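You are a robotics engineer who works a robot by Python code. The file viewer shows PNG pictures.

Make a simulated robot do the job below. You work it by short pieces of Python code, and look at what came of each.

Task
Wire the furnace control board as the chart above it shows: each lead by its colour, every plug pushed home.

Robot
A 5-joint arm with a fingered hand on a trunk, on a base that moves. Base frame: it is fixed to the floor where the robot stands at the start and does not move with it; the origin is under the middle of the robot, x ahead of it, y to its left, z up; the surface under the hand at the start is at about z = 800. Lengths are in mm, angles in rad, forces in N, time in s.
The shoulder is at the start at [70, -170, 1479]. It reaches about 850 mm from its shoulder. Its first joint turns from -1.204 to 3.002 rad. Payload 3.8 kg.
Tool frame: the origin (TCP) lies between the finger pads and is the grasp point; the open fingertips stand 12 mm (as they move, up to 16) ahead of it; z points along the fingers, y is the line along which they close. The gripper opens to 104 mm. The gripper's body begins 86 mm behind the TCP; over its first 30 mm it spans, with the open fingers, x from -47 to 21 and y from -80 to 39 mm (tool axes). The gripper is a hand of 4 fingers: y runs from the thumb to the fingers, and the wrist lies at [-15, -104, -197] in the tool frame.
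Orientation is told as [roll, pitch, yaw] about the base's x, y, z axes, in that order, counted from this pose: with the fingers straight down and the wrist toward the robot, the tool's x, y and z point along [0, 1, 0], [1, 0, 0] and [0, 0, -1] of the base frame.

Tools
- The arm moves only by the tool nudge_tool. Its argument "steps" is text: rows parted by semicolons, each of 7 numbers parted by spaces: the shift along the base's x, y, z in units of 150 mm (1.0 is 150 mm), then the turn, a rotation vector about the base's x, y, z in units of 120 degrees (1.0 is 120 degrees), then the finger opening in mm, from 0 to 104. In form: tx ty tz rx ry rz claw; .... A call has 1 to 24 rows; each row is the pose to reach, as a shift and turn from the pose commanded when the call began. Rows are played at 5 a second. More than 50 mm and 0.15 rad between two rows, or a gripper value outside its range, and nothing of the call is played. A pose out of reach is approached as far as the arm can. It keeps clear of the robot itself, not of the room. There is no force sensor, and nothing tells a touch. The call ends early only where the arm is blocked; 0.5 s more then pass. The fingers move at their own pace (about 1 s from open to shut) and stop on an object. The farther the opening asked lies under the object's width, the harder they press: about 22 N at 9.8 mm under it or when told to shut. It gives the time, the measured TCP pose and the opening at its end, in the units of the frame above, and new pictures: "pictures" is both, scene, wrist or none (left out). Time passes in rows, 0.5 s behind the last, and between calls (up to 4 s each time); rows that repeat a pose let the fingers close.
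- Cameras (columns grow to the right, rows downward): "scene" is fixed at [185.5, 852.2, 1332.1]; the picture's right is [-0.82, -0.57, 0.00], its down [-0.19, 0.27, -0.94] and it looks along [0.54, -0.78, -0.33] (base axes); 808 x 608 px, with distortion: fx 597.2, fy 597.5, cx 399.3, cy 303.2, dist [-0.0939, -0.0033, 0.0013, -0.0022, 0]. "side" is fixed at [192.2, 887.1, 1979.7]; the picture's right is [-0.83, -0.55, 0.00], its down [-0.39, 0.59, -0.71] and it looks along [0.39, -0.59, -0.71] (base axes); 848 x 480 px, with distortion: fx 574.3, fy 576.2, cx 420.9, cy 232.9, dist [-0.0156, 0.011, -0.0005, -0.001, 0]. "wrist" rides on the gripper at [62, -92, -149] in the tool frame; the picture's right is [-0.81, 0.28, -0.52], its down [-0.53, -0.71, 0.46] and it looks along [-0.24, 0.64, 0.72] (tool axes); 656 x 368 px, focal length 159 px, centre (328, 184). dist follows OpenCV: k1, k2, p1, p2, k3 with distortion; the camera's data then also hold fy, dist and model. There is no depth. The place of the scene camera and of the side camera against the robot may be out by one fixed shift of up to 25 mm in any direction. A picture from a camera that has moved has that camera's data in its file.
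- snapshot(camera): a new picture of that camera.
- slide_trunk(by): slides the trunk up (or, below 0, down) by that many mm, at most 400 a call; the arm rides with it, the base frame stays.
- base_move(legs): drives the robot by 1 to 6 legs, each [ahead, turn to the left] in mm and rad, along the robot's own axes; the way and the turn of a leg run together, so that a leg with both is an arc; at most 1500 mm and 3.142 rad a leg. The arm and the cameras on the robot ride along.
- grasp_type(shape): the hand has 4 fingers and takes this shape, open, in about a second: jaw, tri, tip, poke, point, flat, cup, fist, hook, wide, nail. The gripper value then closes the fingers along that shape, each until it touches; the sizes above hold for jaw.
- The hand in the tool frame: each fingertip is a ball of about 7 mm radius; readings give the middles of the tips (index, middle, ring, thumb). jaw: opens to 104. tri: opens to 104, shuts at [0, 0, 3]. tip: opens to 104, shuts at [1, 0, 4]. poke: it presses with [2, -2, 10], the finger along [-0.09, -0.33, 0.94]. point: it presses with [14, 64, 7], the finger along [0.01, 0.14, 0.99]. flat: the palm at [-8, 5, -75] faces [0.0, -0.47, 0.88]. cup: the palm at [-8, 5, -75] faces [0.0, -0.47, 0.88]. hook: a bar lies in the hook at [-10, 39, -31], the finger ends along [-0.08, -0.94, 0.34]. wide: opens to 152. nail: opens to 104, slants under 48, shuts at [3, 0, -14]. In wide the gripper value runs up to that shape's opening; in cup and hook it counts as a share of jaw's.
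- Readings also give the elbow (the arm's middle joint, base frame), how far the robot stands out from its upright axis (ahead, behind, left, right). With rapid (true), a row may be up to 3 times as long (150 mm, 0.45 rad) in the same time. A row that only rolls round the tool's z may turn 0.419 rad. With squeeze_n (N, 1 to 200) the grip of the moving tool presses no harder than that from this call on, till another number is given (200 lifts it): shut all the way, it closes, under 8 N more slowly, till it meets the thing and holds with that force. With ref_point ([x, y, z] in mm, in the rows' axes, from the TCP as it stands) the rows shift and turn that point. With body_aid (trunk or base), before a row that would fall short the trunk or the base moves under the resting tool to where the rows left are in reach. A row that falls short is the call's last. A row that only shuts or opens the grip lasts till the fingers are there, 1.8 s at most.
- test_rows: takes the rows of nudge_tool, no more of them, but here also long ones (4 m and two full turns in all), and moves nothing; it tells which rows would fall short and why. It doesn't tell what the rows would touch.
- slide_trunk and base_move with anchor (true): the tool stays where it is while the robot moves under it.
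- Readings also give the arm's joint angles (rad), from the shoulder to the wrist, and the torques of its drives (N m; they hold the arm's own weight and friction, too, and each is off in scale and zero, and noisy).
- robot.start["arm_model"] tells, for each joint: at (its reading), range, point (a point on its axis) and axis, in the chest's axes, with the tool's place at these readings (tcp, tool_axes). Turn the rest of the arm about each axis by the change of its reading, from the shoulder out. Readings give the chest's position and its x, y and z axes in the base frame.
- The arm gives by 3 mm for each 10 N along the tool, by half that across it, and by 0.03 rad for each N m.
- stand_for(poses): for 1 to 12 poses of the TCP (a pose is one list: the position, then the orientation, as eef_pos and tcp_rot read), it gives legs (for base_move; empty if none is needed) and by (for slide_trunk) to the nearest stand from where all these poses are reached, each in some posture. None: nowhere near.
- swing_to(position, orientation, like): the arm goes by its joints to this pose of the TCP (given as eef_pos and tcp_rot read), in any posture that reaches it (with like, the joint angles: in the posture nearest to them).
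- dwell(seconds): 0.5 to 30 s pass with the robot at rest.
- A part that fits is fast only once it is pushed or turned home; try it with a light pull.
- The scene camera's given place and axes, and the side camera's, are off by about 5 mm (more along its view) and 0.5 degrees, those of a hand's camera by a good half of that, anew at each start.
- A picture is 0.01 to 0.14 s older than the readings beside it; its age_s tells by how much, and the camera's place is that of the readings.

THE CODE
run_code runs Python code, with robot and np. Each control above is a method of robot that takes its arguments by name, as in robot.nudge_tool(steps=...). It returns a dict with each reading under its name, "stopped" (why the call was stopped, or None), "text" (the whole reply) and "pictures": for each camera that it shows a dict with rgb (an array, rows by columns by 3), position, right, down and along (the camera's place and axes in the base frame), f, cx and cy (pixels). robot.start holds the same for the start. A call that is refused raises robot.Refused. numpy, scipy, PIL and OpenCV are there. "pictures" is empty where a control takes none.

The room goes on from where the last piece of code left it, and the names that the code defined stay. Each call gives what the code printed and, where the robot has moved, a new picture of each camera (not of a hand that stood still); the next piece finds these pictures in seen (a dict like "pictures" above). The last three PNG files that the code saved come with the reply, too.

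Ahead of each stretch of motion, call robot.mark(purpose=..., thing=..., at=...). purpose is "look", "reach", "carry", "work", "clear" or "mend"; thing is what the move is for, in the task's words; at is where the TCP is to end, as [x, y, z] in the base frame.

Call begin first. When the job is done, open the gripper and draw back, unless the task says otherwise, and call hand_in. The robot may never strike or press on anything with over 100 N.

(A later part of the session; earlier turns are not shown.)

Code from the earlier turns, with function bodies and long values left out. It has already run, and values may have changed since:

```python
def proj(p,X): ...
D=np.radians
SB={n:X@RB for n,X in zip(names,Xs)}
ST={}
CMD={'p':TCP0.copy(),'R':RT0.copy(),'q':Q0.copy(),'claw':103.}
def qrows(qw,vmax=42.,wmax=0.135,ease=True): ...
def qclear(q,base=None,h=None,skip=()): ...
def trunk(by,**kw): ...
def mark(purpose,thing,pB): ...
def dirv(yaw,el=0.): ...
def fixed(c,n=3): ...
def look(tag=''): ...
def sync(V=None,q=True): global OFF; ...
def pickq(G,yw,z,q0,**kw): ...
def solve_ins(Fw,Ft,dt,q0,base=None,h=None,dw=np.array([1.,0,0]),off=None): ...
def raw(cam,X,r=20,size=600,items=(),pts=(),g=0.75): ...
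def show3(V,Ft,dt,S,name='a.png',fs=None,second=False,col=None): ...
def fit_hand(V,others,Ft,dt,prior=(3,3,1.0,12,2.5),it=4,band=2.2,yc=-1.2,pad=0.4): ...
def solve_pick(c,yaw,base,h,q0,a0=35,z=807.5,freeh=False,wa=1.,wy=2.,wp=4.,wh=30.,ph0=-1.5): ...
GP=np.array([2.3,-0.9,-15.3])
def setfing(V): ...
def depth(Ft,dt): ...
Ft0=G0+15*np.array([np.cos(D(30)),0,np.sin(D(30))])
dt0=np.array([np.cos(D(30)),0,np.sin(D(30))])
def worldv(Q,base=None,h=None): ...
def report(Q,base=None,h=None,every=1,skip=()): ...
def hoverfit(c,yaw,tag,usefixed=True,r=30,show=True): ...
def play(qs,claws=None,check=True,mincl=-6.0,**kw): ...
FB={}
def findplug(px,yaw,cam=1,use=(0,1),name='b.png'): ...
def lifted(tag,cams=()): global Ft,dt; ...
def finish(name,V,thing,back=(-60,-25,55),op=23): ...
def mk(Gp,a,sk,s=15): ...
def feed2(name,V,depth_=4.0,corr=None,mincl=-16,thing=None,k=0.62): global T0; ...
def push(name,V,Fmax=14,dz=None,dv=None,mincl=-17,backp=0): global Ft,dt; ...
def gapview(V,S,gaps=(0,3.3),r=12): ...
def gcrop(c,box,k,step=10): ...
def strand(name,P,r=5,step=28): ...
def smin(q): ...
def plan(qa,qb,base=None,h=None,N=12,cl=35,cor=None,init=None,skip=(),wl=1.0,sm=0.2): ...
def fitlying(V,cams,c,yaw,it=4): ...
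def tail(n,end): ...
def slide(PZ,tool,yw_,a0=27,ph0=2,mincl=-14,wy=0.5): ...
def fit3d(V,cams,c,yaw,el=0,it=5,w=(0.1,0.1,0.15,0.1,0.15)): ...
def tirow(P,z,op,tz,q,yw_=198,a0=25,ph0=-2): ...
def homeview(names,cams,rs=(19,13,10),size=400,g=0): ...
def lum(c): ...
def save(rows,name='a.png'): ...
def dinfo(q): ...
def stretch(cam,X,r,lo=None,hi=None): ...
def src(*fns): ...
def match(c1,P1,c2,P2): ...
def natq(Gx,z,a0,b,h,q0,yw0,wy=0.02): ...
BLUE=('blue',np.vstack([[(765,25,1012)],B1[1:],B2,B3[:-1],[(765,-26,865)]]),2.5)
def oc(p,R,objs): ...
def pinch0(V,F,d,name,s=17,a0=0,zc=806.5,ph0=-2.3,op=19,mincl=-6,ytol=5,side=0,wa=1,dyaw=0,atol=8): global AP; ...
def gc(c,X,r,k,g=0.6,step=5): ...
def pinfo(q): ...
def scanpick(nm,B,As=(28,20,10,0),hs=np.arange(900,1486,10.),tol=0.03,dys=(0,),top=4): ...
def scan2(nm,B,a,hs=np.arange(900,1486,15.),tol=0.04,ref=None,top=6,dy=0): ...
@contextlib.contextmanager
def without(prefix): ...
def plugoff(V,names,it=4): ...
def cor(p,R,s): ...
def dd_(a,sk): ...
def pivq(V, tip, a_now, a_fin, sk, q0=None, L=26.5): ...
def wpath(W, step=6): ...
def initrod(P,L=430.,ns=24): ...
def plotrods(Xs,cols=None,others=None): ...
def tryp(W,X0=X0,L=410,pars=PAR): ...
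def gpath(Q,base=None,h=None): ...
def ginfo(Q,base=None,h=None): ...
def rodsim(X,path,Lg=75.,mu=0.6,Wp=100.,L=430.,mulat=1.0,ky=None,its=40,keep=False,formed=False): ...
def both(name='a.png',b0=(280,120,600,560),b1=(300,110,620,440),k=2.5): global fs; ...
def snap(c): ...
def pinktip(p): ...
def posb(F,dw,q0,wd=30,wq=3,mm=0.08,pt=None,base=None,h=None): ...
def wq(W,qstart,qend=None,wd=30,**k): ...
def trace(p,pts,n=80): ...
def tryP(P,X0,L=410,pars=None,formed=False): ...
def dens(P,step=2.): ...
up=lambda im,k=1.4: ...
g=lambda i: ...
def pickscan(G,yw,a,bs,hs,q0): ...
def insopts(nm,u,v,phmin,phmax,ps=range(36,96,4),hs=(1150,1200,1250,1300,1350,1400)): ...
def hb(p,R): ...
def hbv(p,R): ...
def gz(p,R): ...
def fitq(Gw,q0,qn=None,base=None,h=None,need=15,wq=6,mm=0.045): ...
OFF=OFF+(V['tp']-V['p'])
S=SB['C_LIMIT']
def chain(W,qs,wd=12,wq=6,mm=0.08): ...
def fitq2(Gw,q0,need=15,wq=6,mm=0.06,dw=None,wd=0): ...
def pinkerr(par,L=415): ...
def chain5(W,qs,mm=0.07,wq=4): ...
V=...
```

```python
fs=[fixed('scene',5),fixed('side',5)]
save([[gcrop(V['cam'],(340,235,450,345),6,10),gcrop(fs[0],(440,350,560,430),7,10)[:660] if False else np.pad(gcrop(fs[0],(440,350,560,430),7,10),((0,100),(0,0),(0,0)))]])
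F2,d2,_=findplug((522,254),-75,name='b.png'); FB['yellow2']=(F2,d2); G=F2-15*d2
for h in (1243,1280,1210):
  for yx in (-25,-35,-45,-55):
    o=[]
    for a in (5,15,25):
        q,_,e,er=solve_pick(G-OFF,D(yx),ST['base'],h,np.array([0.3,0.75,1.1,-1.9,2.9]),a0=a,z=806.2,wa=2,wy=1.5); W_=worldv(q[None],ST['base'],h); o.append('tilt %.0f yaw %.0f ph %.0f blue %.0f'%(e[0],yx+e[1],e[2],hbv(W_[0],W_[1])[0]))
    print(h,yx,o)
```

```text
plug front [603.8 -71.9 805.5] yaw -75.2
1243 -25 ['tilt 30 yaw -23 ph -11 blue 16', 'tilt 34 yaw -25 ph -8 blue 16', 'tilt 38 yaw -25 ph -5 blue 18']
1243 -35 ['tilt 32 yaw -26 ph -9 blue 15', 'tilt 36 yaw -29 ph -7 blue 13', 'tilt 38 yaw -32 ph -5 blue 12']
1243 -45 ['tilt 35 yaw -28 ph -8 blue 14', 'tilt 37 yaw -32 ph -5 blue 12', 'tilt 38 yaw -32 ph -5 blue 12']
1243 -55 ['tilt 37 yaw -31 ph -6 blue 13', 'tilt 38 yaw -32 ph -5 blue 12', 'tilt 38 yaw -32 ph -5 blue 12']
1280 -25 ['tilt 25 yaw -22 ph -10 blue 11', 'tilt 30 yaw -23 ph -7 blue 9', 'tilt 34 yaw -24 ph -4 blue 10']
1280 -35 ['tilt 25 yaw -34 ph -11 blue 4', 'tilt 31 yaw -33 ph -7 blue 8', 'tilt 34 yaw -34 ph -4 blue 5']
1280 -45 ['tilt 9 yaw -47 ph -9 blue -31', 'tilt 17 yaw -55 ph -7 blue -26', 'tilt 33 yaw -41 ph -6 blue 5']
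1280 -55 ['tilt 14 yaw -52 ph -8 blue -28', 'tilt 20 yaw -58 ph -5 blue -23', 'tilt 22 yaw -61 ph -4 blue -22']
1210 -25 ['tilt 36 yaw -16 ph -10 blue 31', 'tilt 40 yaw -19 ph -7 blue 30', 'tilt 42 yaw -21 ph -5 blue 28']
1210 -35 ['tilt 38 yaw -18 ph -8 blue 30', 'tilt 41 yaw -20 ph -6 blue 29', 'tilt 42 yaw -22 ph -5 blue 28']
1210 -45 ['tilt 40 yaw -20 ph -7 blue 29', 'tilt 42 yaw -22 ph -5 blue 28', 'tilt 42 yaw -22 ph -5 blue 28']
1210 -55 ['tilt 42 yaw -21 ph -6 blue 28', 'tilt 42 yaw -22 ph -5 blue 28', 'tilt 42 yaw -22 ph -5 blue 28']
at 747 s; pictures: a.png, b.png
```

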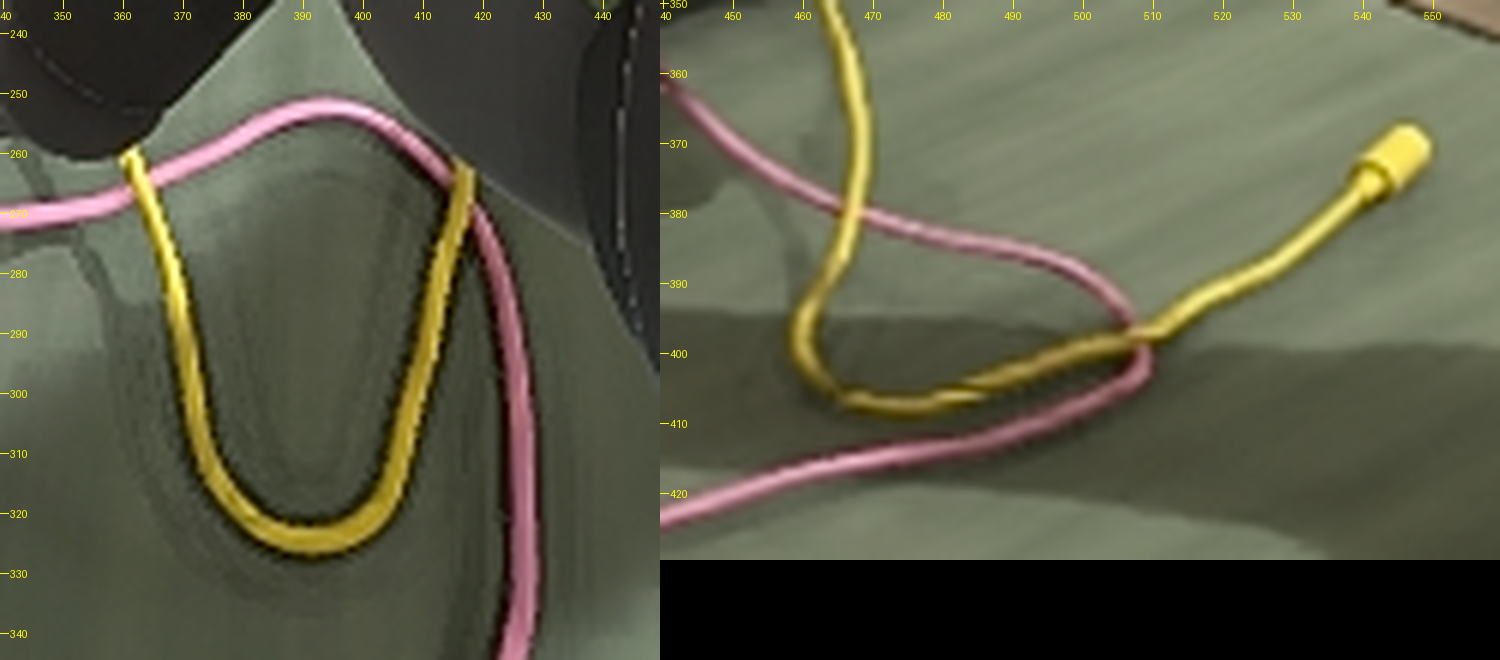

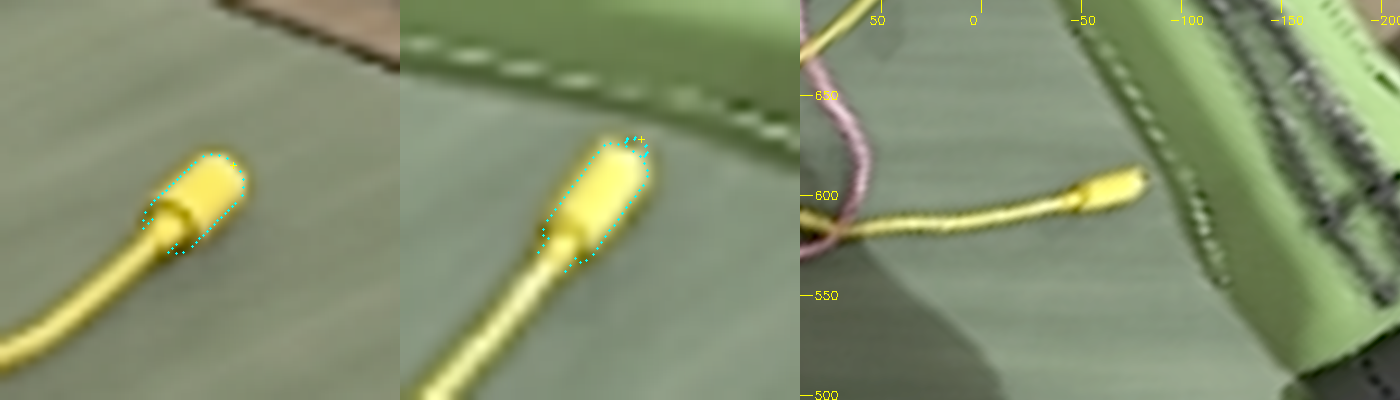

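```python
G=np.array([602,-58,805.5])
for h in (1280,1295,1310,1325):
  for yx,a in ((-42,30),(-47,30),(-52,30),(-30,27),(0,25),(30,22)):
        q,_,e,er=solve_pick(G-OFF,D(yx),ST['base'],h,np.array([0.4,0.7,0.8,-1.8,2.9] if yx<-10 else [0,0.7,1.5,-1.5,2.3]),a0=a,z=806.2,wa=1.5,wy=1.5); W_=worldv(q[None],ST['base'],h); print(h,yx,q.round(2),'tilt %.0f yaw %.0f ph %.1f'%(e[0],yx+e[1],e[2]),'smin %.2f'%smin(q),oc(W_[0][0],W_[1][0],[BLUE])[0][:2])
```

```text
1280 -42 [ 0.17  0.71  1.02 -1.89  2.98] tilt 34 yaw -37 ph -4.6 smin 0.37 [(31, 5.4), (30, 12.6)]
1280 -47 [ 0.23  0.7   0.93 -1.9   2.98] tilt 33 yaw -41 ph -5.5 smin 0.36 [(30, 4.6), (31, 8.6)]
1280 -52 [ 0.31  0.7   0.82 -1.91  2.98] tilt 32 yaw -45 ph -6.5 smin 0.33 [(30, -5.5), (31, 1.7)]
1280 -30 [ 0.05  0.72  1.18 -1.85  2.98] tilt 36 yaw -30 ph -2.8 smin 0.41 [(31, 5.3), (30, 17.5)]
1280 0 [-0.3   0.83  1.51 -1.58  2.82] tilt 34 yaw 0 ph -3.0 smin 0.44 [(30, 30.7), (31, 37.0)]
1280 30 [-0.66  1.04  1.65 -1.12  2.76] tilt 31 yaw 32 ph -2.7 smin 0.30 [(30, 61.9), (31, 69.2)]
1295 -42 [ 0.2   0.69  0.94 -1.84  2.98] tilt 33 yaw -38 ph -4.1 smin 0.35 [(31, 4.2), (30, 8.8)]
1295 -47 [ 0.27  0.68  0.84 -1.85  2.98] tilt 32 yaw -42 ph -5.0 smin 0.33 [(30, -0.2), (31, 5.1)]
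1295 -52 [ 0.73  0.71  0.09 -1.6   2.98] tilt 23 yaw -58 ph -3.0 smin 0.27 [(27, -20.5), (28, -5.5)]
1295 -30 [ 0.07  0.71  1.12 -1.8   2.96] tilt 34 yaw -30 ph -2.6 smin 0.39 [(31, 2.1), (30, 17.0)]
1295 0 [-0.26  0.8   1.46 -1.55  2.78] tilt 32 yaw 0 ph -2.8 smin 0.44 [(30, 27.1), (31, 32.5)]
1295 30 [-0.59  0.98  1.59 -1.12  2.68] tilt 29 yaw 32 ph -2.6 smin 0.33 [(30, 57.4), (31, 64.6)]
1310 -42 [ 0.24  0.67  0.85 -1.78  2.98] tilt 32 yaw -39 ph -3.5 smin 0.32 [(31, 3.5), (30, 4.7)]
1310 -47 [ 0.33  0.67  0.71 -1.78  2.98] tilt 30 yaw -43 ph -4.4 smin 0.30 [(30, -6.5), (31, -0.2)]
1310 -52 [ 0.67  0.69  0.16 -1.59  2.98] tilt 24 yaw -55 ph -2.7 smin 0.26 [(27, -17.3), (28, -5.5)]
1310 -30 [ 0.1   0.69  1.05 -1.75  2.94] tilt 32 yaw -30 ph -2.4 smin 0.37 [(31, -0.9), (30, 16.3)]
1310 0 [-0.23  0.78  1.4  -1.52  2.75] tilt 30 yaw 0 ph -2.5 smin 0.43 [(30, 23.8), (31, 27.9)]
1310 30 [-0.53  0.92  1.54 -1.11  2.6 ] tilt 28 yaw 31 ph -2.4 smin 0.36 [(30, 53.0), (31, 59.9)]
1325 -42 [ 0.29  0.66  0.73 -1.71  2.98] tilt 30 yaw -40 ph -2.7 smin 0.29 [(31, -0.3), (30, 0.3)]
1325 -47 [ 0.44  0.66  0.5  -1.67  2.98] tilt 28 yaw -46 ph -3.4 smin 0.26 [(30, -14.9), (31, -8.8)]
1325 -52 [ 0.6   0.67  0.23 -1.57  2.98] tilt 25 yaw -52 ph -2.1 smin 0.24 [(27, -14.4), (30, -10.5)]
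1325 -30 [ 0.13  0.67  0.97 -1.7   2.92] tilt 31 yaw -30 ph -2.1 smin 0.34 [(31, -3.6), (30, 14.8)]
1325 0 [-0.2   0.75  1.33 -1.49  2.71] tilt 29 yaw 0 ph -2.2 smin 0.42 [(30, 20.8), (31, 23.4)]
1325 30 [-0.48  0.88  1.48 -1.1   2.53] tilt 26 yaw 30 ph -2.2 smin 0.38 [(30, 48.8), (31, 55.4)]
at 747 s; pictures: none, as the robot has not moved
```

```python
strand('yellow',[(765,44,863),(730,48,850),(680,80,830)],4)
sync(V); hY=1322.; Ft,dt=Ft0.copy(),dt0.copy(); Gt=GP.copy(); bY=ST['base'].copy()
qP,_,e,er=solve_pick(G-OFF,D(-41),bY,hY,np.array([0.29,0.66,0.73,-1.71,2.95]),a0=30,z=806.2,wa=1.5,wy=1.5); print(qP.round(2),e)
Qa=[]
for Gw,nd,q0 in (((598,-55,822),3,[0.12,0.68,1.02,-1.78,2.93]),((580,-30,830),15,[-0.1,0.72,1.35,-1.8,2.9]),((570,15,870),20,[-0.25,0.8,1.7,-1.8,2.8]),((575,60,925),25,[-0.25,0.9,1.9,-1.82,2.7])): Qa.append(fitq(np.array(Gw,float),np.array(q0),base=bY,h=hY,need=nd))
Qa=Qa[::-1]; rows2=qrows(Qa,vmax=22,wmax=0.1)
with without('blue#'):
    report(rows2,bY,hY,every=2); W_=worldv(rows2,bY,hY); print(hbv(*W_[:2]).round())
    Q=plan(CMD['q'],Qa[0],N=5,cl=22,cor=lambda p,R,s:np.maximum(18-hbv(p,R),0)/2); rows=qrows(Q,vmax=30,wmax=0.12); report(rows,every=2); print(hbv(*worldv(rows)[:2]).round())
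```

```text
[ 0.26  0.66  0.78 -1.73  2.98] [30.7  1.8 -2.7]
0 [-0.21  0.8   1.86 -1.79  2.75] tcp [579.  56. 900.] yaw 7 el 6 elbow [ 310. -124. 1084.] cl 104 self 235
2 [-0.22  0.77  1.76 -1.76  2.78] tcp [577.  30. 869.] yaw 3 el 4 elbow [ 303. -123. 1077.] cl 75 self 231
4 [-0.21  0.74  1.64 -1.76  2.82] tcp [574.  -0. 842.] yaw -3 el 2 elbow [ 298. -117. 1070.] cl 49 self 227
6 [-0.12  0.7   1.45 -1.78  2.88] tcp [581. -24. 821.] yaw -14 el 2 elbow [ 303.  -94. 1061.] cl 28 self 221
8 [ 0.01  0.69  1.22 -1.79  2.92] tcp [592. -48. 809.] yaw -24 el 2 elbow [ 318.  -65. 1060.] cl 17 self 220
10 [ 0.13  0.68  1.03 -1.8   2.93] tcp [601. -60. 807.] yaw -31 el 1 elbow [ 335.  -39. 1064.] cl 16 self 217
rows 11 min clear 15.4 self 217 marg 0.07
[28. 33. 45. 60. 62. 58. 55. 39. 22.  7.  3.]
0 [ 0.35  0.79  1.34 -1.8   2.39] tcp [710.  86. 887.] yaw 1 el 0 elbow [ 385.  -15. 1028.] cl 40 self 229
2 [ 0.17  0.77  1.55 -1.81  2.52] tcp [665.  97. 861.] yaw 4 el 3 elbow [ 356.  -45. 1005.] cl 31 self 228
4 [-0.05  0.78  1.75 -1.81  2.65] tcp [616.  79. 840.] yaw 6 el 6 elbow [ 330.  -91. 1000.] cl 44 self 234
6 [-0.21  0.81  1.88 -1.81  2.75] tcp [581.  61. 831.] yaw 8 el 6 elbow [ 313. -124. 1006.] cl 34 self 234
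rows 7 min clear 30.8 self 226 marg 0.20
[ 6. 21. 26. 19. 22. 41. 51.]
at 747 s; pictures: none, as the robot has not moved
```

```python
mark('reach','second yellow plug',G+[0,0,-12]); dV=V['tp']-V['p']
with without('blue#'):
    play(rows,29); trunk(hY-ST['h']); play(rows2[:10],29)
V,F,d=hoverfit(F2-13.75*d2,D(-75),'hover yellow2',r=32); sync(V); print(ST['tips'][[0,3]].tolist())
```

```text
t 748.5 stop None | tcp [583.7  63.3 831.1] meas-cmd [3.  2.1 0.7] [0.005 0.002 0.   ] open 28.1 | base [-55.5  71.1  55.2] h 1241.8 | q [-0.199  0.801  1.876 -1.801  2.742] dq [ 0.008 -0.005 -0.008  0.006 -0.004]
t 750.0 stop None | tcp [582.5  64.  909.4] meas-cmd [ 0.6  3.9 -3.4] [0.008 0.006 0.001] open 28.1 | base [-54.2  70.   55.2] h 1324.4 | q [-0.199  0.799  1.874 -1.799  2.742] dq [ 0.008 -0.007 -0.01   0.008 -0.004]
t 752.5 stop None | tcp [600.7 -54.8 806.1] meas-cmd [ 1.2  2.7 -3.4] [0.009 0.001 0.006] open 28.1 | base [-54.4  70.1  55.2] h 1324.4 | q [ 0.096  0.681  1.073 -1.777  2.923] dq [ 0.008 -0.002 -0.015  0.017 -0.005]
view 0 holes rms 0.00 dx [0. 0. 0. 0. 0. 0.] tcp [600.7 -55.3 805.2] vs reading [ 0.1 -0.5 -0.9]
plug front [604.1 -71.9 805.5] yaw -75.0 moved [ 0.2 -0.   0. ]
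[[1.9, 22.0, -13.0], [2.1, -21.8, -15.2]]
at 752 s; pictures: scene, wrist, side, a.png
```

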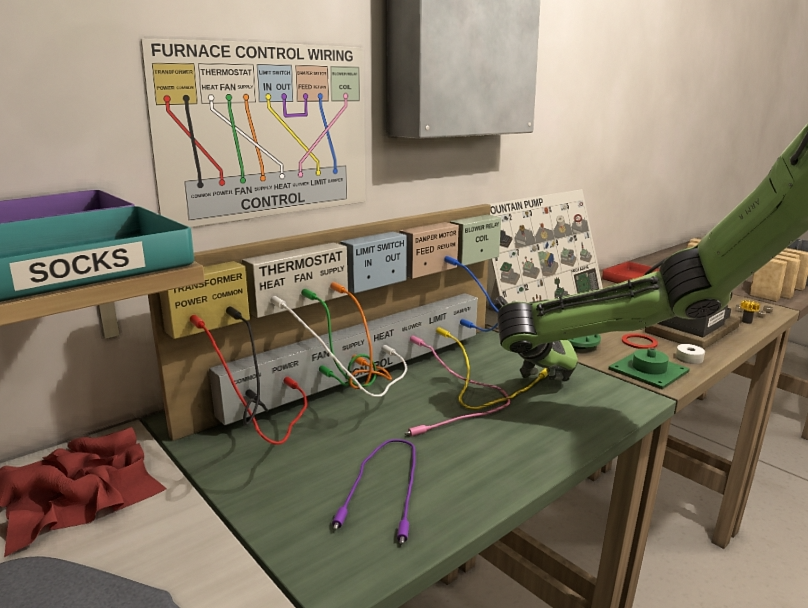

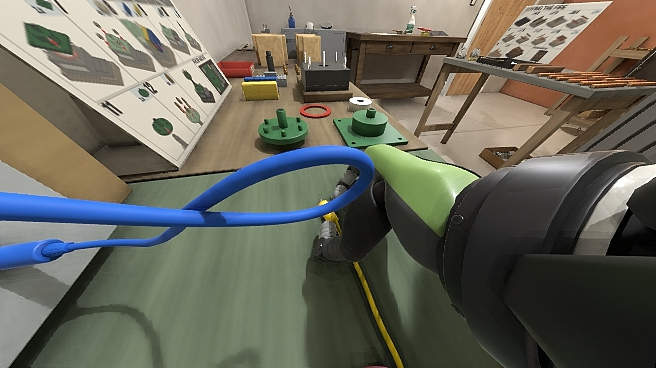

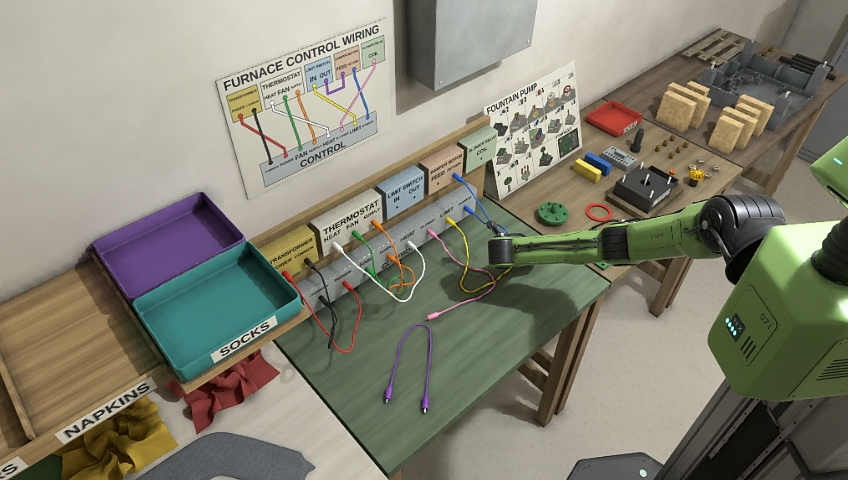

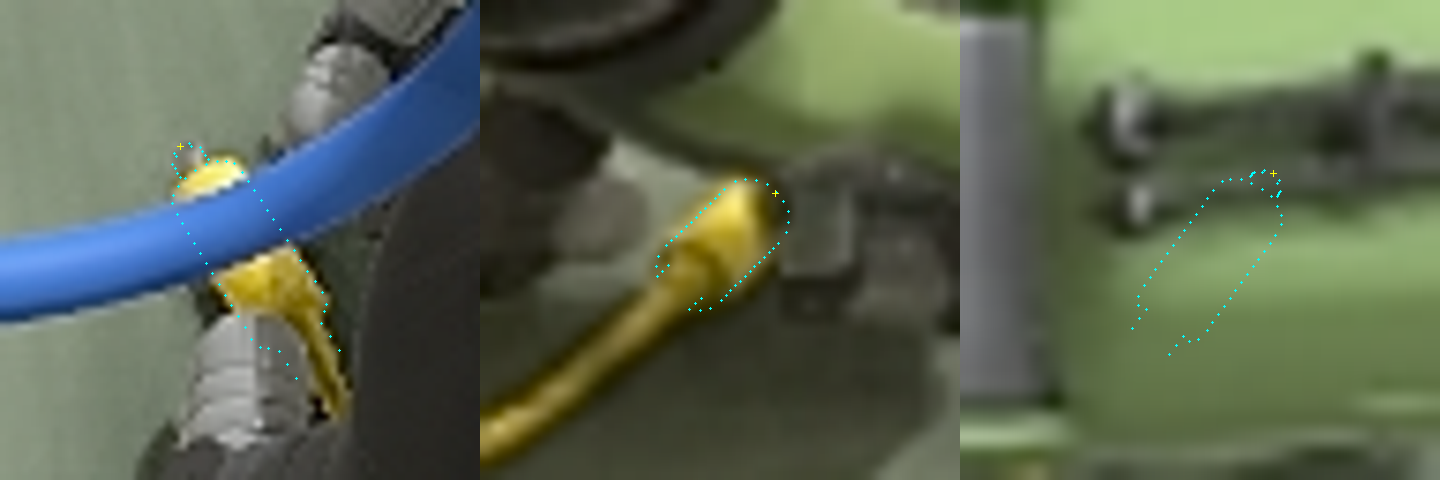

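```python
G=F+1.5*d-13.5*d; Qd=[]
for yx,z in ((-35,817),(-39,812),(-41,806.3)):
    q,e,er=pickq(G,D(yx),z,CMD['q'] if not Qd else Qd[-1],a0=30,wa=1.5,wy=1.5,ph0=-2); Qd.append(q)
W_=worldv(np.array(Qd)); print(q.round(2),e,hbv(W_[0]+OFF,W_[1]).round())
with without('blue#'):
    play(Qd+[Qd[-1]]); print('tips z',(ST['p']+ST['tips'][[0,3]]@ST['R'].T)[:,2].round(1))
    play([Qd[-1]]*4,0,squeeze_n=5); print('tips',ST['tips'][[0,3]].tolist())
V=look('skew pinch'); setfing(V); fs=[fixed('scene'),fixed('side')]
F,d=fitlying(V,[V['cam'],fs[0]],G,D(-65))
save([[raw(V['cam'],G,r=30,size=600,items=[(F,d)]),raw(fs[0],G,r=22,size=600,items=[(F,d)])]])
```

```text
[ 0.28  0.66  0.76 -1.72  2.98] [30.6  1.1 -2.9] [-3. -2. -1.]
t 753.5 stop None | tcp [605.5 -64.6 796.3] meas-cmd [1.8 0.5 2.8] [-0.    -0.007  0.001] open 28.1 | base [-56.7  71.2  55.2] h 1323.6 | q [ 0.274  0.663  0.766 -1.726  2.988] dq [-0.002  0.002  0.007 -0.001  0.006]
tips z [809.4 809.9]
t 755.2 stop None | tcp [606.8 -64.9 794.6] meas-cmd [ 2.7 -0.3  1.6] [-0.001 -0.008  0.001] open 8.8 | base [-56.1  71.7  55.2] h 1323.5 | q [ 0.272  0.663  0.766 -1.726  2.988] dq [-0.004  0.002  0.007 -0.001  0.006]
tips [[2.6, 10.6, -12.7], [3.6, -14.6, -16.0]]
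view 0 holes rms 0.00 dx [0. 0. 0. 0. 0. 0.] tcp [604.8 -64.3 794.3] vs reading [-2.   0.5 -0.3]
front [608.1 -71.7 805.5] yaw 290.4
at 755 s; pictures: scene, wrist, side, a.png
```

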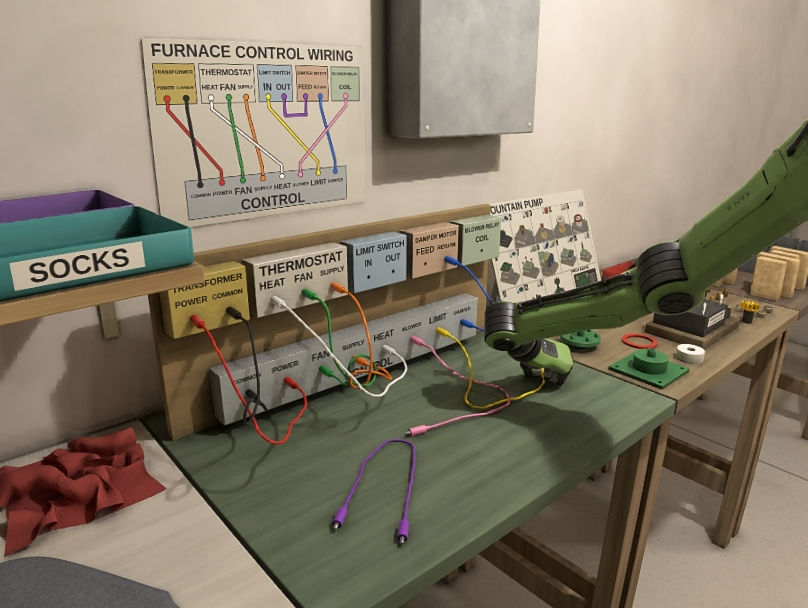

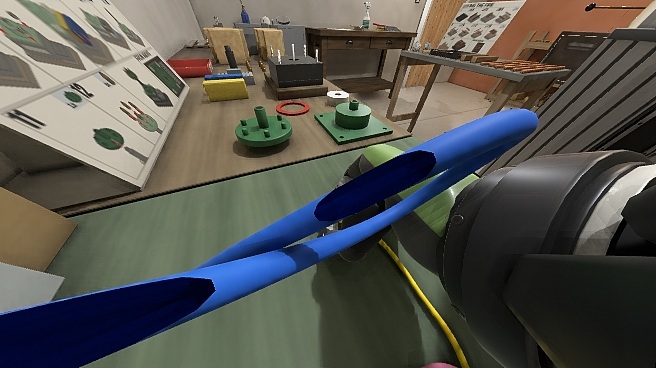

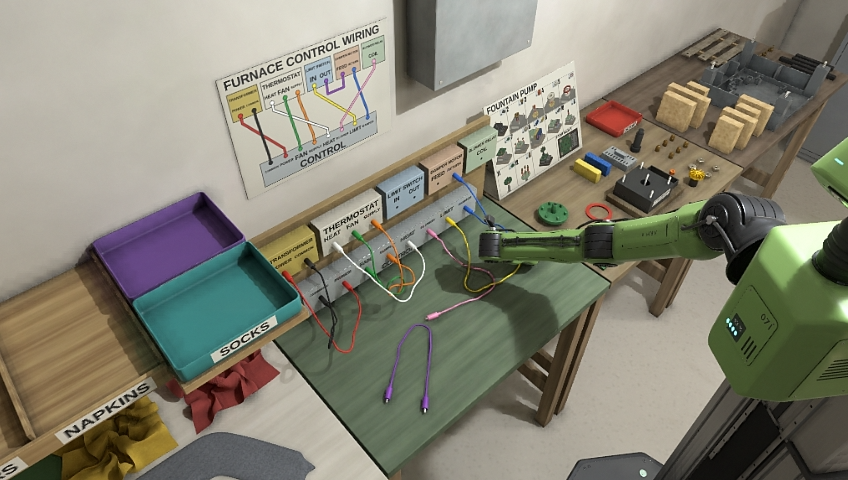

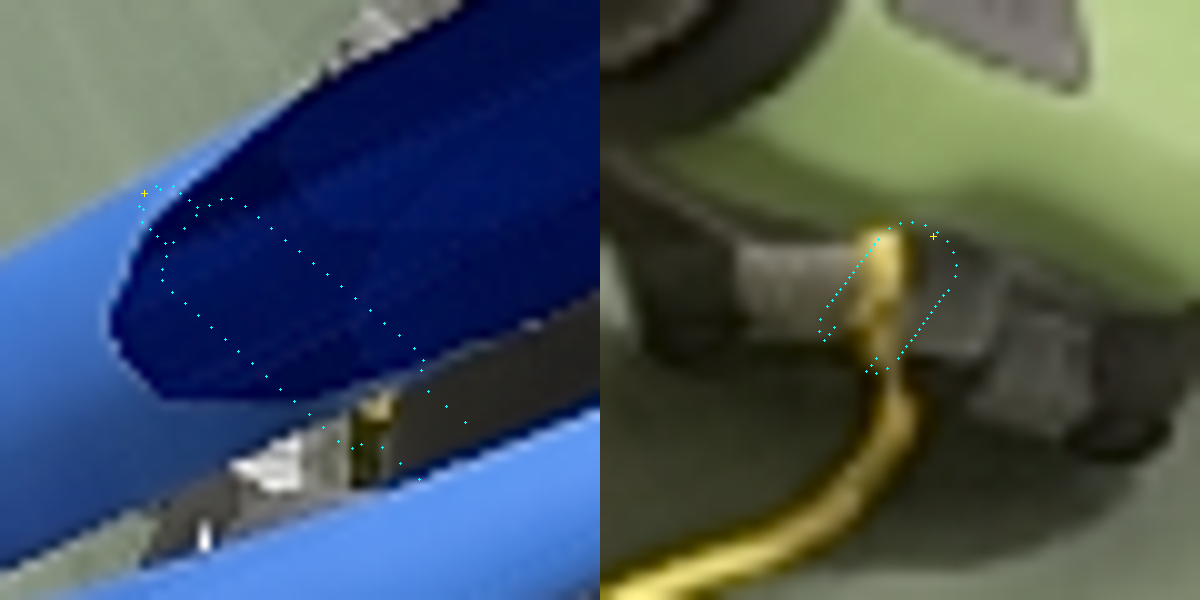

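```python
q1=fitq(np.r_[G[:2]+[-1,1],813],Qd[-1]*0.6+0.4*Qa[-1],need=0); Qb=[CMD['q'],q1,fitq(np.array([594,-50,821.]),Qa[-1]*0.7+0.3*Qa[-2],need=5),Qa[-2],Qa[-3]]
rows=qrows(Qb[1:],vmax=18,wmax=0.09); W_=worldv(rows); print(hbv(W_[0]+OFF,W_[1]).round())
mark('carry','second yellow plug to LIMIT SWITCH IN',SB['L_IN']-[45,0,13])
with without('blue#'):
    play([q1]+list(rows[:7]),squeeze_n=5)
AP=30; V=lifted('yellow2',cams=(0,))
```

```text
[-1.  4. 17. 36. 54. 60. 63. 66. 61.]
t 757.7 stop None | tcp [573.5  -3.  841. ] meas-cmd [-0.7 -0.8  1.6] [-0.    -0.002  0.   ] open 9.8 | base [-55.8  71.4  55.2] h 1323.5 | q [-0.188  0.726  1.613 -1.78   2.847] dq [-0.004  0.     0.009 -0.005  0.006]
view 0 holes rms 0.00 dx [0. 0. 0. 0. 0. 0.] tcp [571.3  -2.7 841.1] vs reading [-2.1  0.3  0.1]
in hand: moved [-1.   9.6  5.7 -0.9  0.3] sd [0.2 0.7 0.5 2.6 1.8] | s=-15 pt [-1.2  4.5 -7.2] tilt 29.1 skew 0.3
pinch at s=-15.6, plug axis 8.5 mm beyond the tips
at 758 s; pictures: scene, wrist, side, a.png
```

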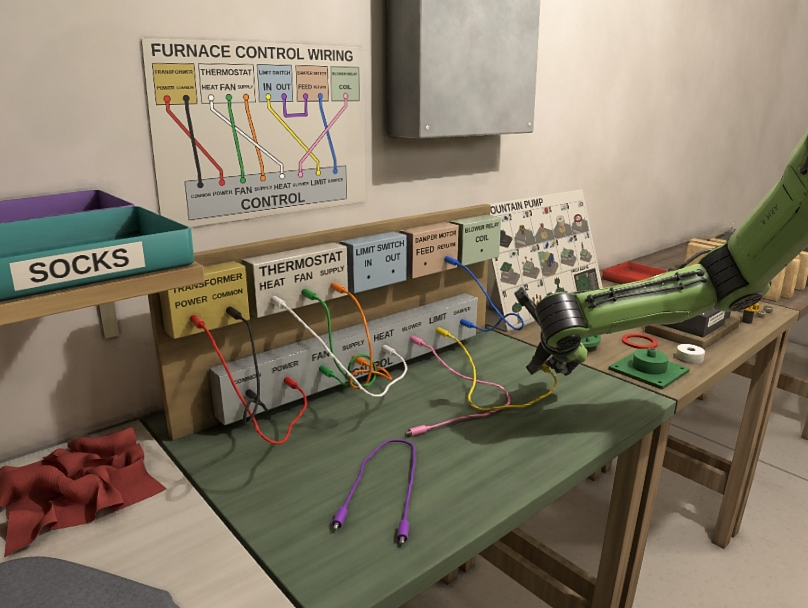

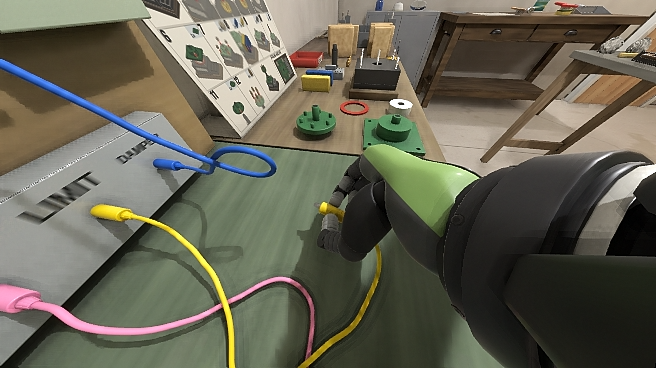

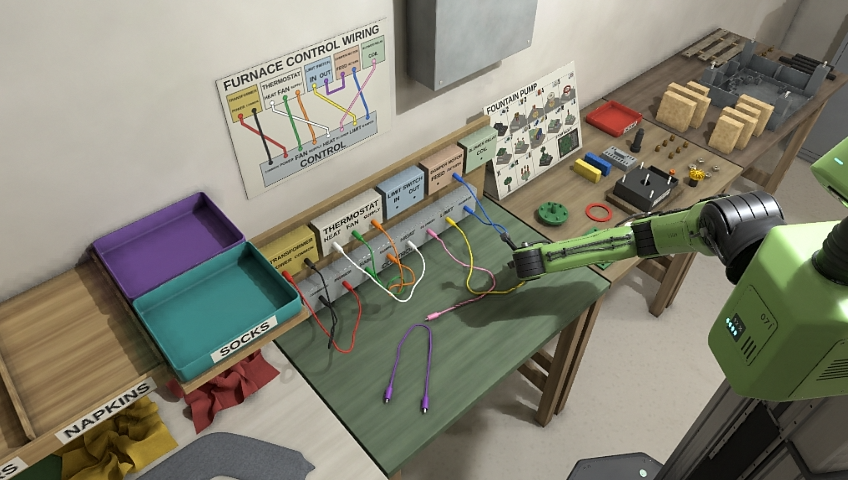

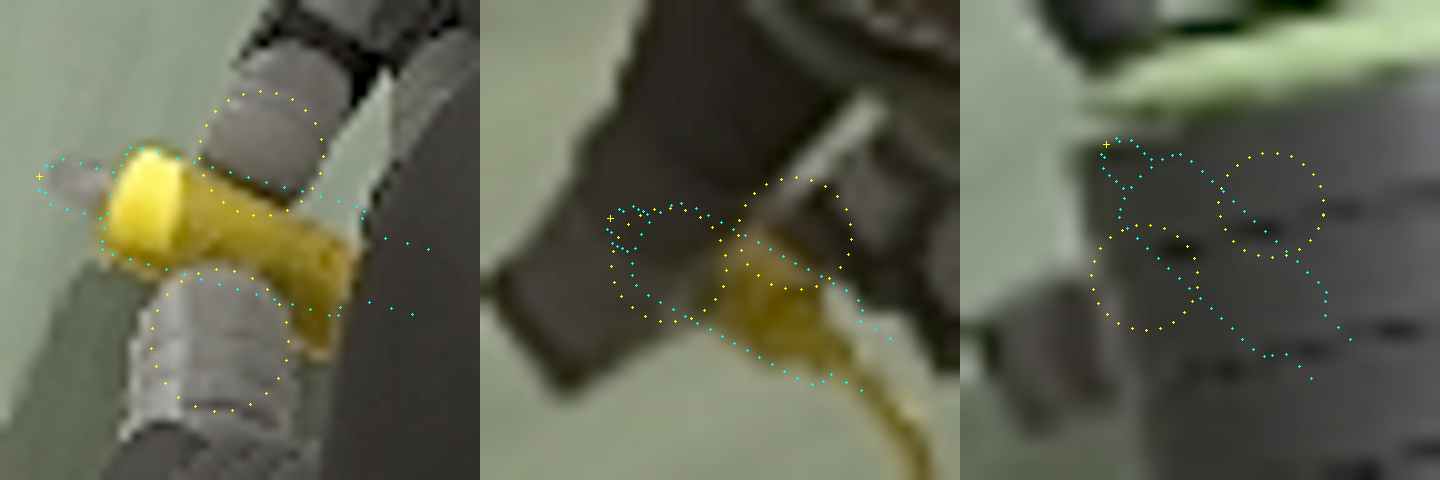

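```python
fs=[fixed('scene',5),fixed('side',5)]; ims=[]
for a,sk in ((30,14),(20,18)):
    Ft,dt=fit_hand(V,[fs[0]],*mk([2.5,-1.5,-14.5],a,sk),prior=(3,1.0,0.7,10,40)); print(depth(Ft,dt)); it=[(V['tp']+V['tR']@Ft,V['tR']@dt)]
    ims.append([raw(c,it[0][0]-12*it[0][1],r=r_,size=500,items=it) for c,r_ in zip([V['cam'],fs[0]],(22,14))])
save(ims); print(ST['tips'][[0,3]].tolist())
```

```text
in hand: moved [ 0.4  6.5  4.   5.8 -5.7] sd [0.3 0.7 0.5 2.  1.6] | s=-15 pt [-1.3  2.4 -9.2] tilt 35.8 skew 8.3
pinch at s=-16.0, plug axis 6.8 mm beyond the tips
in hand: moved [-0.4  6.3  4.3 16.4 -9.2] sd [0.2 0.7 0.6 2.1 1.7] | s=-15 pt [-1.3  2.5 -9.2] tilt 36.0 skew 8.5
pinch at s=-16.0, plug axis 6.8 mm beyond the tips
[[2.6, 10.7, -13.4], [2.3, -14.6, -16.5]]
at 758 s; pictures: a.png
```

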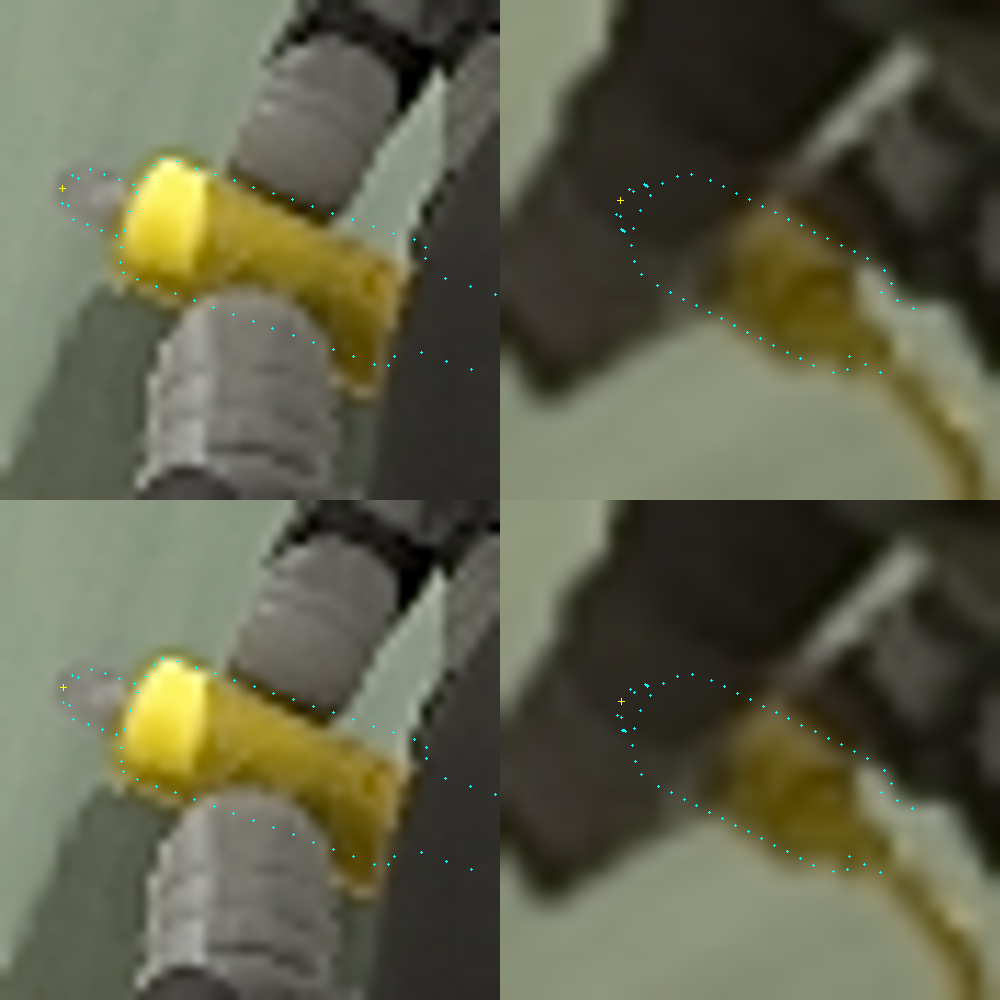

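```python
ims=[]
for a,sk in ((30,14),(40,10)):
    Ft,dt=fit_hand(V,[],*mk([2.5,-2,-14.0],a,sk),prior=(3,0.3,0.5,6,60),yc=-2.2); print(depth(Ft,dt)); it=[(V['tp']+V['tR']@Ft,V['tR']@dt)]
    ims.append([raw(c,it[0][0]-12*it[0][1],r=r_,size=500,items=it) for c,r_ in zip([V['cam'],fs[0]],(22,14))])
save(ims)
```

```text
in hand: moved [-2.  -0.   0.6  7.1 -3.1] sd [0.2 0.3 0.3 2.6 1.7] | s=-15 pt [  0.7  -1.8 -15. ] tilt 37.1 skew 10.8
pinch at s=-13.6, plug axis 1.0 mm beyond the tips
in hand: moved [-2.   0.1  0.3 -2.1  1.3] sd [0.2 0.3 0.3 2.5 1.7] | s=-15 pt [  0.9  -2.1 -15.3] tilt 37.9 skew 11.3
pinch at s=-13.6, plug axis 0.7 mm beyond the tips
at 758 s; pictures: a.png
```

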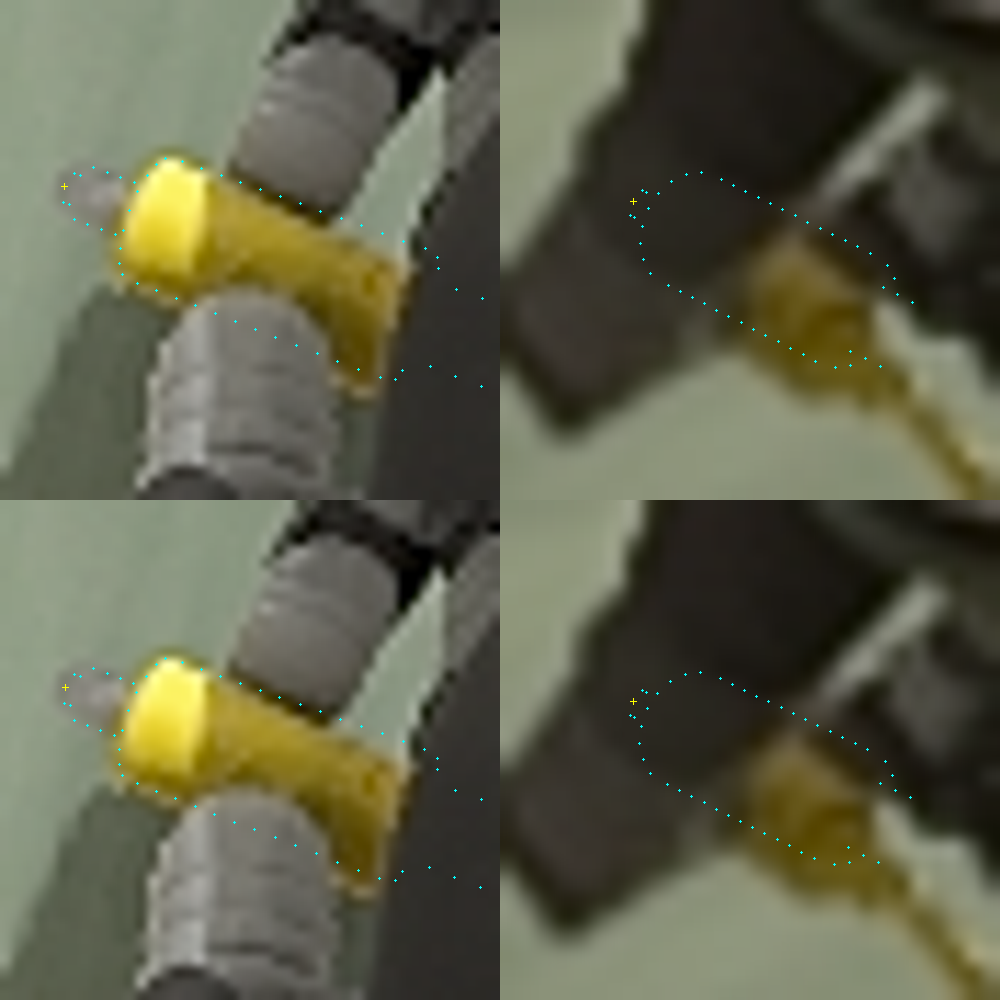

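```python
X=V['tp']+V['tR']@(Ft-12*dt)
save([[gc(V['cam'],X,24,15,g=0.6),gc(fs[0],X,18,20,g=0.45)]])
for a,sk in ((30,14),(22,17),(36,11)):
    F_,d_=mk([1.5,-2,-14.5],a,sk,s=14.5); P=V['tp']+np.array([F_+10*d_,F_,F_-27*d_,F_-40*d_])@V['tR'].T; print(a,sk,[proj(c,P).round(1).tolist() for c in (V['cam'],fs[0])])
print(proj(fs[0],V['tp']+V['tips'][[0,3]]@V['tR'].T).round(1))
```

```text
30 14 [[[314.0, 201.5], [321.6, 205.3], [343.5, 216.5], [354.9, 222.3]], [[535.4, 359.1], [538.2, 361.3], [546.2, 367.5], [550.1, 370.6]]]
22 17 [[[314.7, 199.0], [322.1, 203.9], [343.0, 217.8], [353.6, 224.8]], [[536.2, 357.5], [538.8, 360.4], [545.7, 368.3], [549.2, 372.3]]]
36 11 [[[313.5, 203.6], [321.3, 206.6], [343.9, 215.4], [355.7, 220.0]], [[534.7, 360.4], [537.8, 362.1], [546.6, 366.8], [550.9, 369.2]]]
[[546.5 363. ]
 [538.1 365.1]]
at 758 s; pictures: a.png
```

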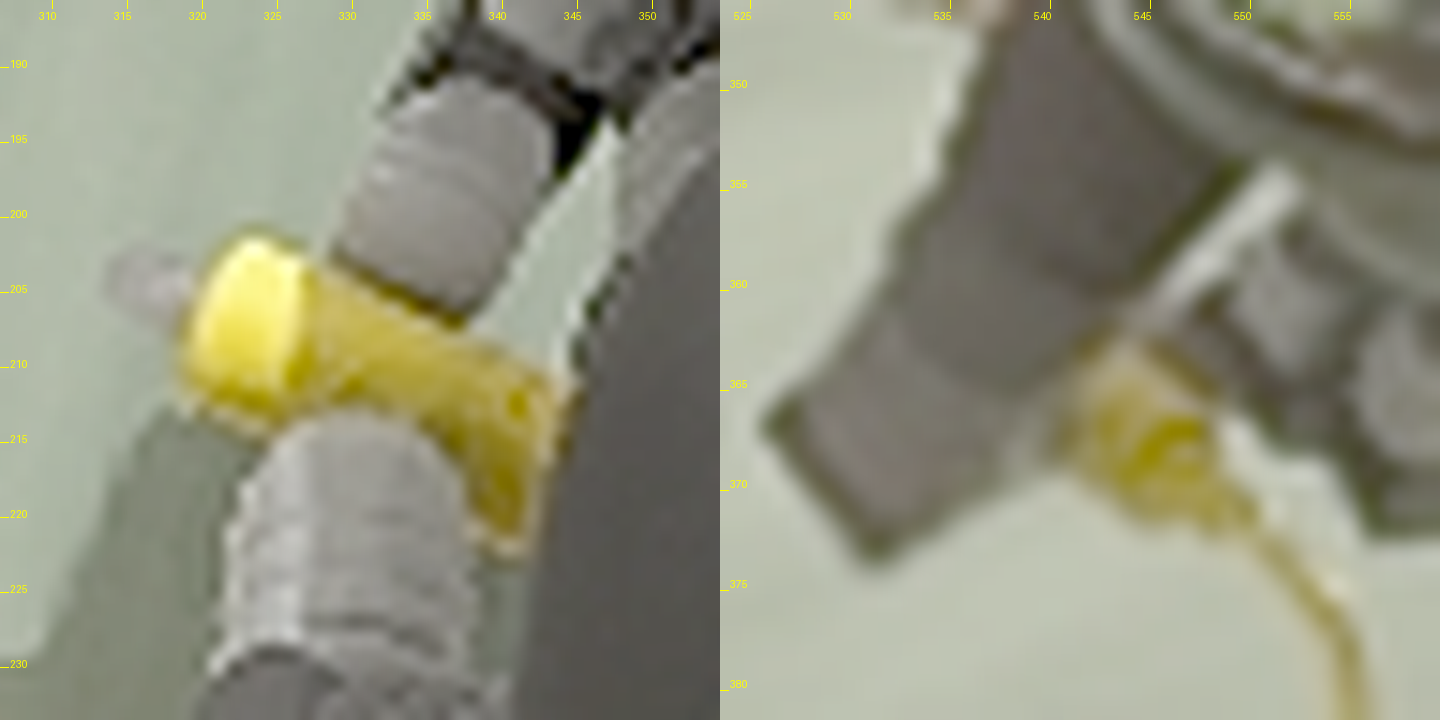

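```python
Ft,dt=mk([1.8,-2.2,-14.3],31,12.5,s=14.2); Gt=Ft-15*dt; sync(V); S=SB['L_IN']; Fq,dq_=mk([1.8,-2.2,-14.3],31,6,s=14.2)
for p in (55.2,62,68,74):
    o=[]
    for h in (1323,1270,1220,1170):
        b=np.r_[ST['base'][:2],D(p)]; q,ph,er=solve_ins(S+[7,0,0],Fq,dq_,np.array([0.95,0.9,0.6,-1.5,2.2]),base=b,h=h); o.append('h%d ph %.0f q3 %.2f q4 %.2f s %.2f er %.0f'%(h,ph,q[2],q[3],smin(q),er))
    print(p,o)
```

```text
55.2 ['h1323 ph 28 q3 0.72 q4 -1.35 s 0.25 er 0', 'h1270 ph 28 q3 0.83 q4 -1.49 s 0.29 er 0', 'h1220 ph 29 q3 0.88 q4 -1.60 s 0.31 er 0', 'h1170 ph 31 q3 0.91 q4 -1.68 s 0.32 er 0']
62 ['h1323 ph 21 q3 0.75 q4 -1.41 s 0.28 er 0', 'h1270 ph 21 q3 0.85 q4 -1.55 s 0.32 er 0', 'h1220 ph 22 q3 0.91 q4 -1.65 s 0.35 er 0', 'h1170 ph 24 q3 0.94 q4 -1.73 s 0.36 er 0']
68 ['h1323 ph 14 q3 0.74 q4 -1.45 s 0.31 er 0', 'h1270 ph 14 q3 0.84 q4 -1.59 s 0.35 er 0', 'h1220 ph 14 q3 0.91 q4 -1.68 s 0.38 er 0', 'h1170 ph 17 q3 0.94 q4 -1.76 s 0.40 er 0']
74 ['h1323 ph 7 q3 0.69 q4 -1.47 s 0.33 er 0', 'h1270 ph 5 q3 0.81 q4 -1.61 s 0.38 er 0', 'h1220 ph 6 q3 0.88 q4 -1.71 s 0.41 er 0', 'h1170 ph 8 q3 0.92 q4 -1.78 s 0.43 er 0']
at 758 s; pictures: none, as the robot has not moved
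```

```python
qp,ph,er=solve_ins(S-[36,0,-1],Ft,dt,np.array([0.8,0.8,1.0,-1.5,2.3]),dw=dirv(D(-5),D(1))); print(qp.round(2),ph,er,qclear(qp))
Q=plan(CMD['q'],qp,N=8,cl=35,init=[fitq2(np.array([575,60,905.]),np.array([-0.3,0.85,1.85,-1.75,2.75]),need=30),fitq2(np.array([640,160,985.]),np.array([0.1,0.85,1.7,-1.7,2.5]),need=30)]); rows=qrows(Q,vmax=32,wmax=0.11); report(rows,every=2)
```

```text
[ 0.66  0.64  1.11 -1.52  2.39] 25.4 0.0 ((35.4, 5, 'orange#11'), 212)
0 [-0.14  0.7   1.6  -1.78  2.83] tcp [576.  16. 840.] yaw -6 el 2 elbow [ 299. -100. 1063.] cl 47 self 220
2 [-0.    0.64  1.54 -1.75  2.77] tcp [591.  74. 843.] yaw -5 el 0 elbow [ 306.  -60. 1052.] cl 36 self 212
4 [ 0.13  0.62  1.48 -1.72  2.71] tcp [623. 120. 864.] yaw -3 el 1 elbow [ 324.  -26. 1054.] cl 40 self 209
6 [ 0.27  0.63  1.39 -1.68  2.63] tcp [662. 154. 895.] yaw -1 el 2 elbow [ 345.    3. 1067.] cl 57 self 205
8 [ 0.41  0.63  1.29 -1.62  2.55] tcp [701. 183. 931.] yaw 1 el 4 elbow [ 366.   30. 1085.] cl 74 self 205
10 [ 0.56  0.64  1.19 -1.56  2.46] tcp [737. 211. 970.] yaw 4 el 6 elbow [ 385.   56. 1107.] cl 52 self 208
12 [ 0.66  0.64  1.11 -1.52  2.39] tcp [ 761.  229. 1002.] yaw 6 el 7 elbow [ 398.   74. 1127.] cl 35 self 212
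rows 13 min clear 32.2 self 205 marg 0.17
at 758 s; pictures: none, as the robot has not moved
```

```python
Q=[CMD['q'],fitq2(np.array([572,40,910.]),np.array([-0.3,0.85,1.85,-1.75,2.8]),need=30),fitq2(np.array([610,130,990.]),np.array([0.0,0.85,1.85,-1.72,2.6]),need=30),fitq2(np.array([690,200,1015.]),np.array([0.35,0.72,1.5,-1.62,2.45]),need=30),qp]
rows=qrows(Q,vmax=32,wmax=0.11); report(rows,every=3)
play(rows,squeeze_n=14)
V=look('pre L_IN'); setfing(V); fs=[fixed('scene',4),fixed('side',4)]
Ft,dt=fit_hand(V,fs,Ft,dt,prior=(2,1.0,0.8,6,40),yc=-2); print(depth(Ft,dt)); show3(V,Ft,dt,S,fs=fs,second=True);
```

```text
0 [-0.22  0.75  1.68 -1.77  2.85] tcp [576.   7. 856.] yaw -3 el 4 elbow [ 300. -120. 1075.] cl 49 self 230
3 [-0.21  0.82  1.89 -1.76  2.76] tcp [589.  72. 919.] yaw 10 el 9 elbow [ 316. -125. 1091.] cl 16 self 235
6 [-0.03  0.82  1.91 -1.76  2.6 ] tcp [621. 135. 979.] yaw 17 el 12 elbow [ 340.  -91. 1092.] cl 73 self 230
9 [ 0.29  0.72  1.63 -1.67  2.47] tcp [ 686.  194. 1000.] yaw 14 el 12 elbow [ 364.  -12. 1087.] cl 79 self 218
12 [ 0.62  0.64  1.18 -1.53  2.4 ] tcp [ 754.  228. 1004.] yaw 7 el 8 elbow [ 394.   65. 1120.] cl 37 self 211
rows 14 min clear 16.4 self 211 marg 0.16
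t 761.0 stop None | tcp [764.  228.6 999.2] meas-cmd [ 2.8 -0.7 -2.4] [ 0.002 -0.     0.002] open 5.5 | base [-55.6  71.5  55.2] h 1323.5 | q [ 0.668  0.637  1.094 -1.501  2.388] dq [ 0.006 -0.001 -0.017  0.015 -0.003]
view 4 holes rms 0.03 dx [-0.715 -2.025  1.134 -0.003  0.    -0.001] tcp [763.6 227.5 999.5] vs reading [-0.3 -1.   0.3]
in hand: moved [ 0.6  1.  -0.1  1.2 -4.2] sd [0.3 0.6 0.4 1.6 1.3] | s=-15 pt [  1.1  -2.3 -13.6] tilt 32.3 skew 8.3
pinch at s=-12.6, plug axis 1.9 mm beyond the tips
pin tip - hole [-21.17   0.83  -1.91] dir [ 0.999 -0.011  0.03 ] tips [[4.0, 8.9, -12.9], [4.3, -12.9, -14.8]] torque [10.71 11.24  4.11  0.34  0.08]
at 763 s; pictures: scene, wrist, side, a.png
```

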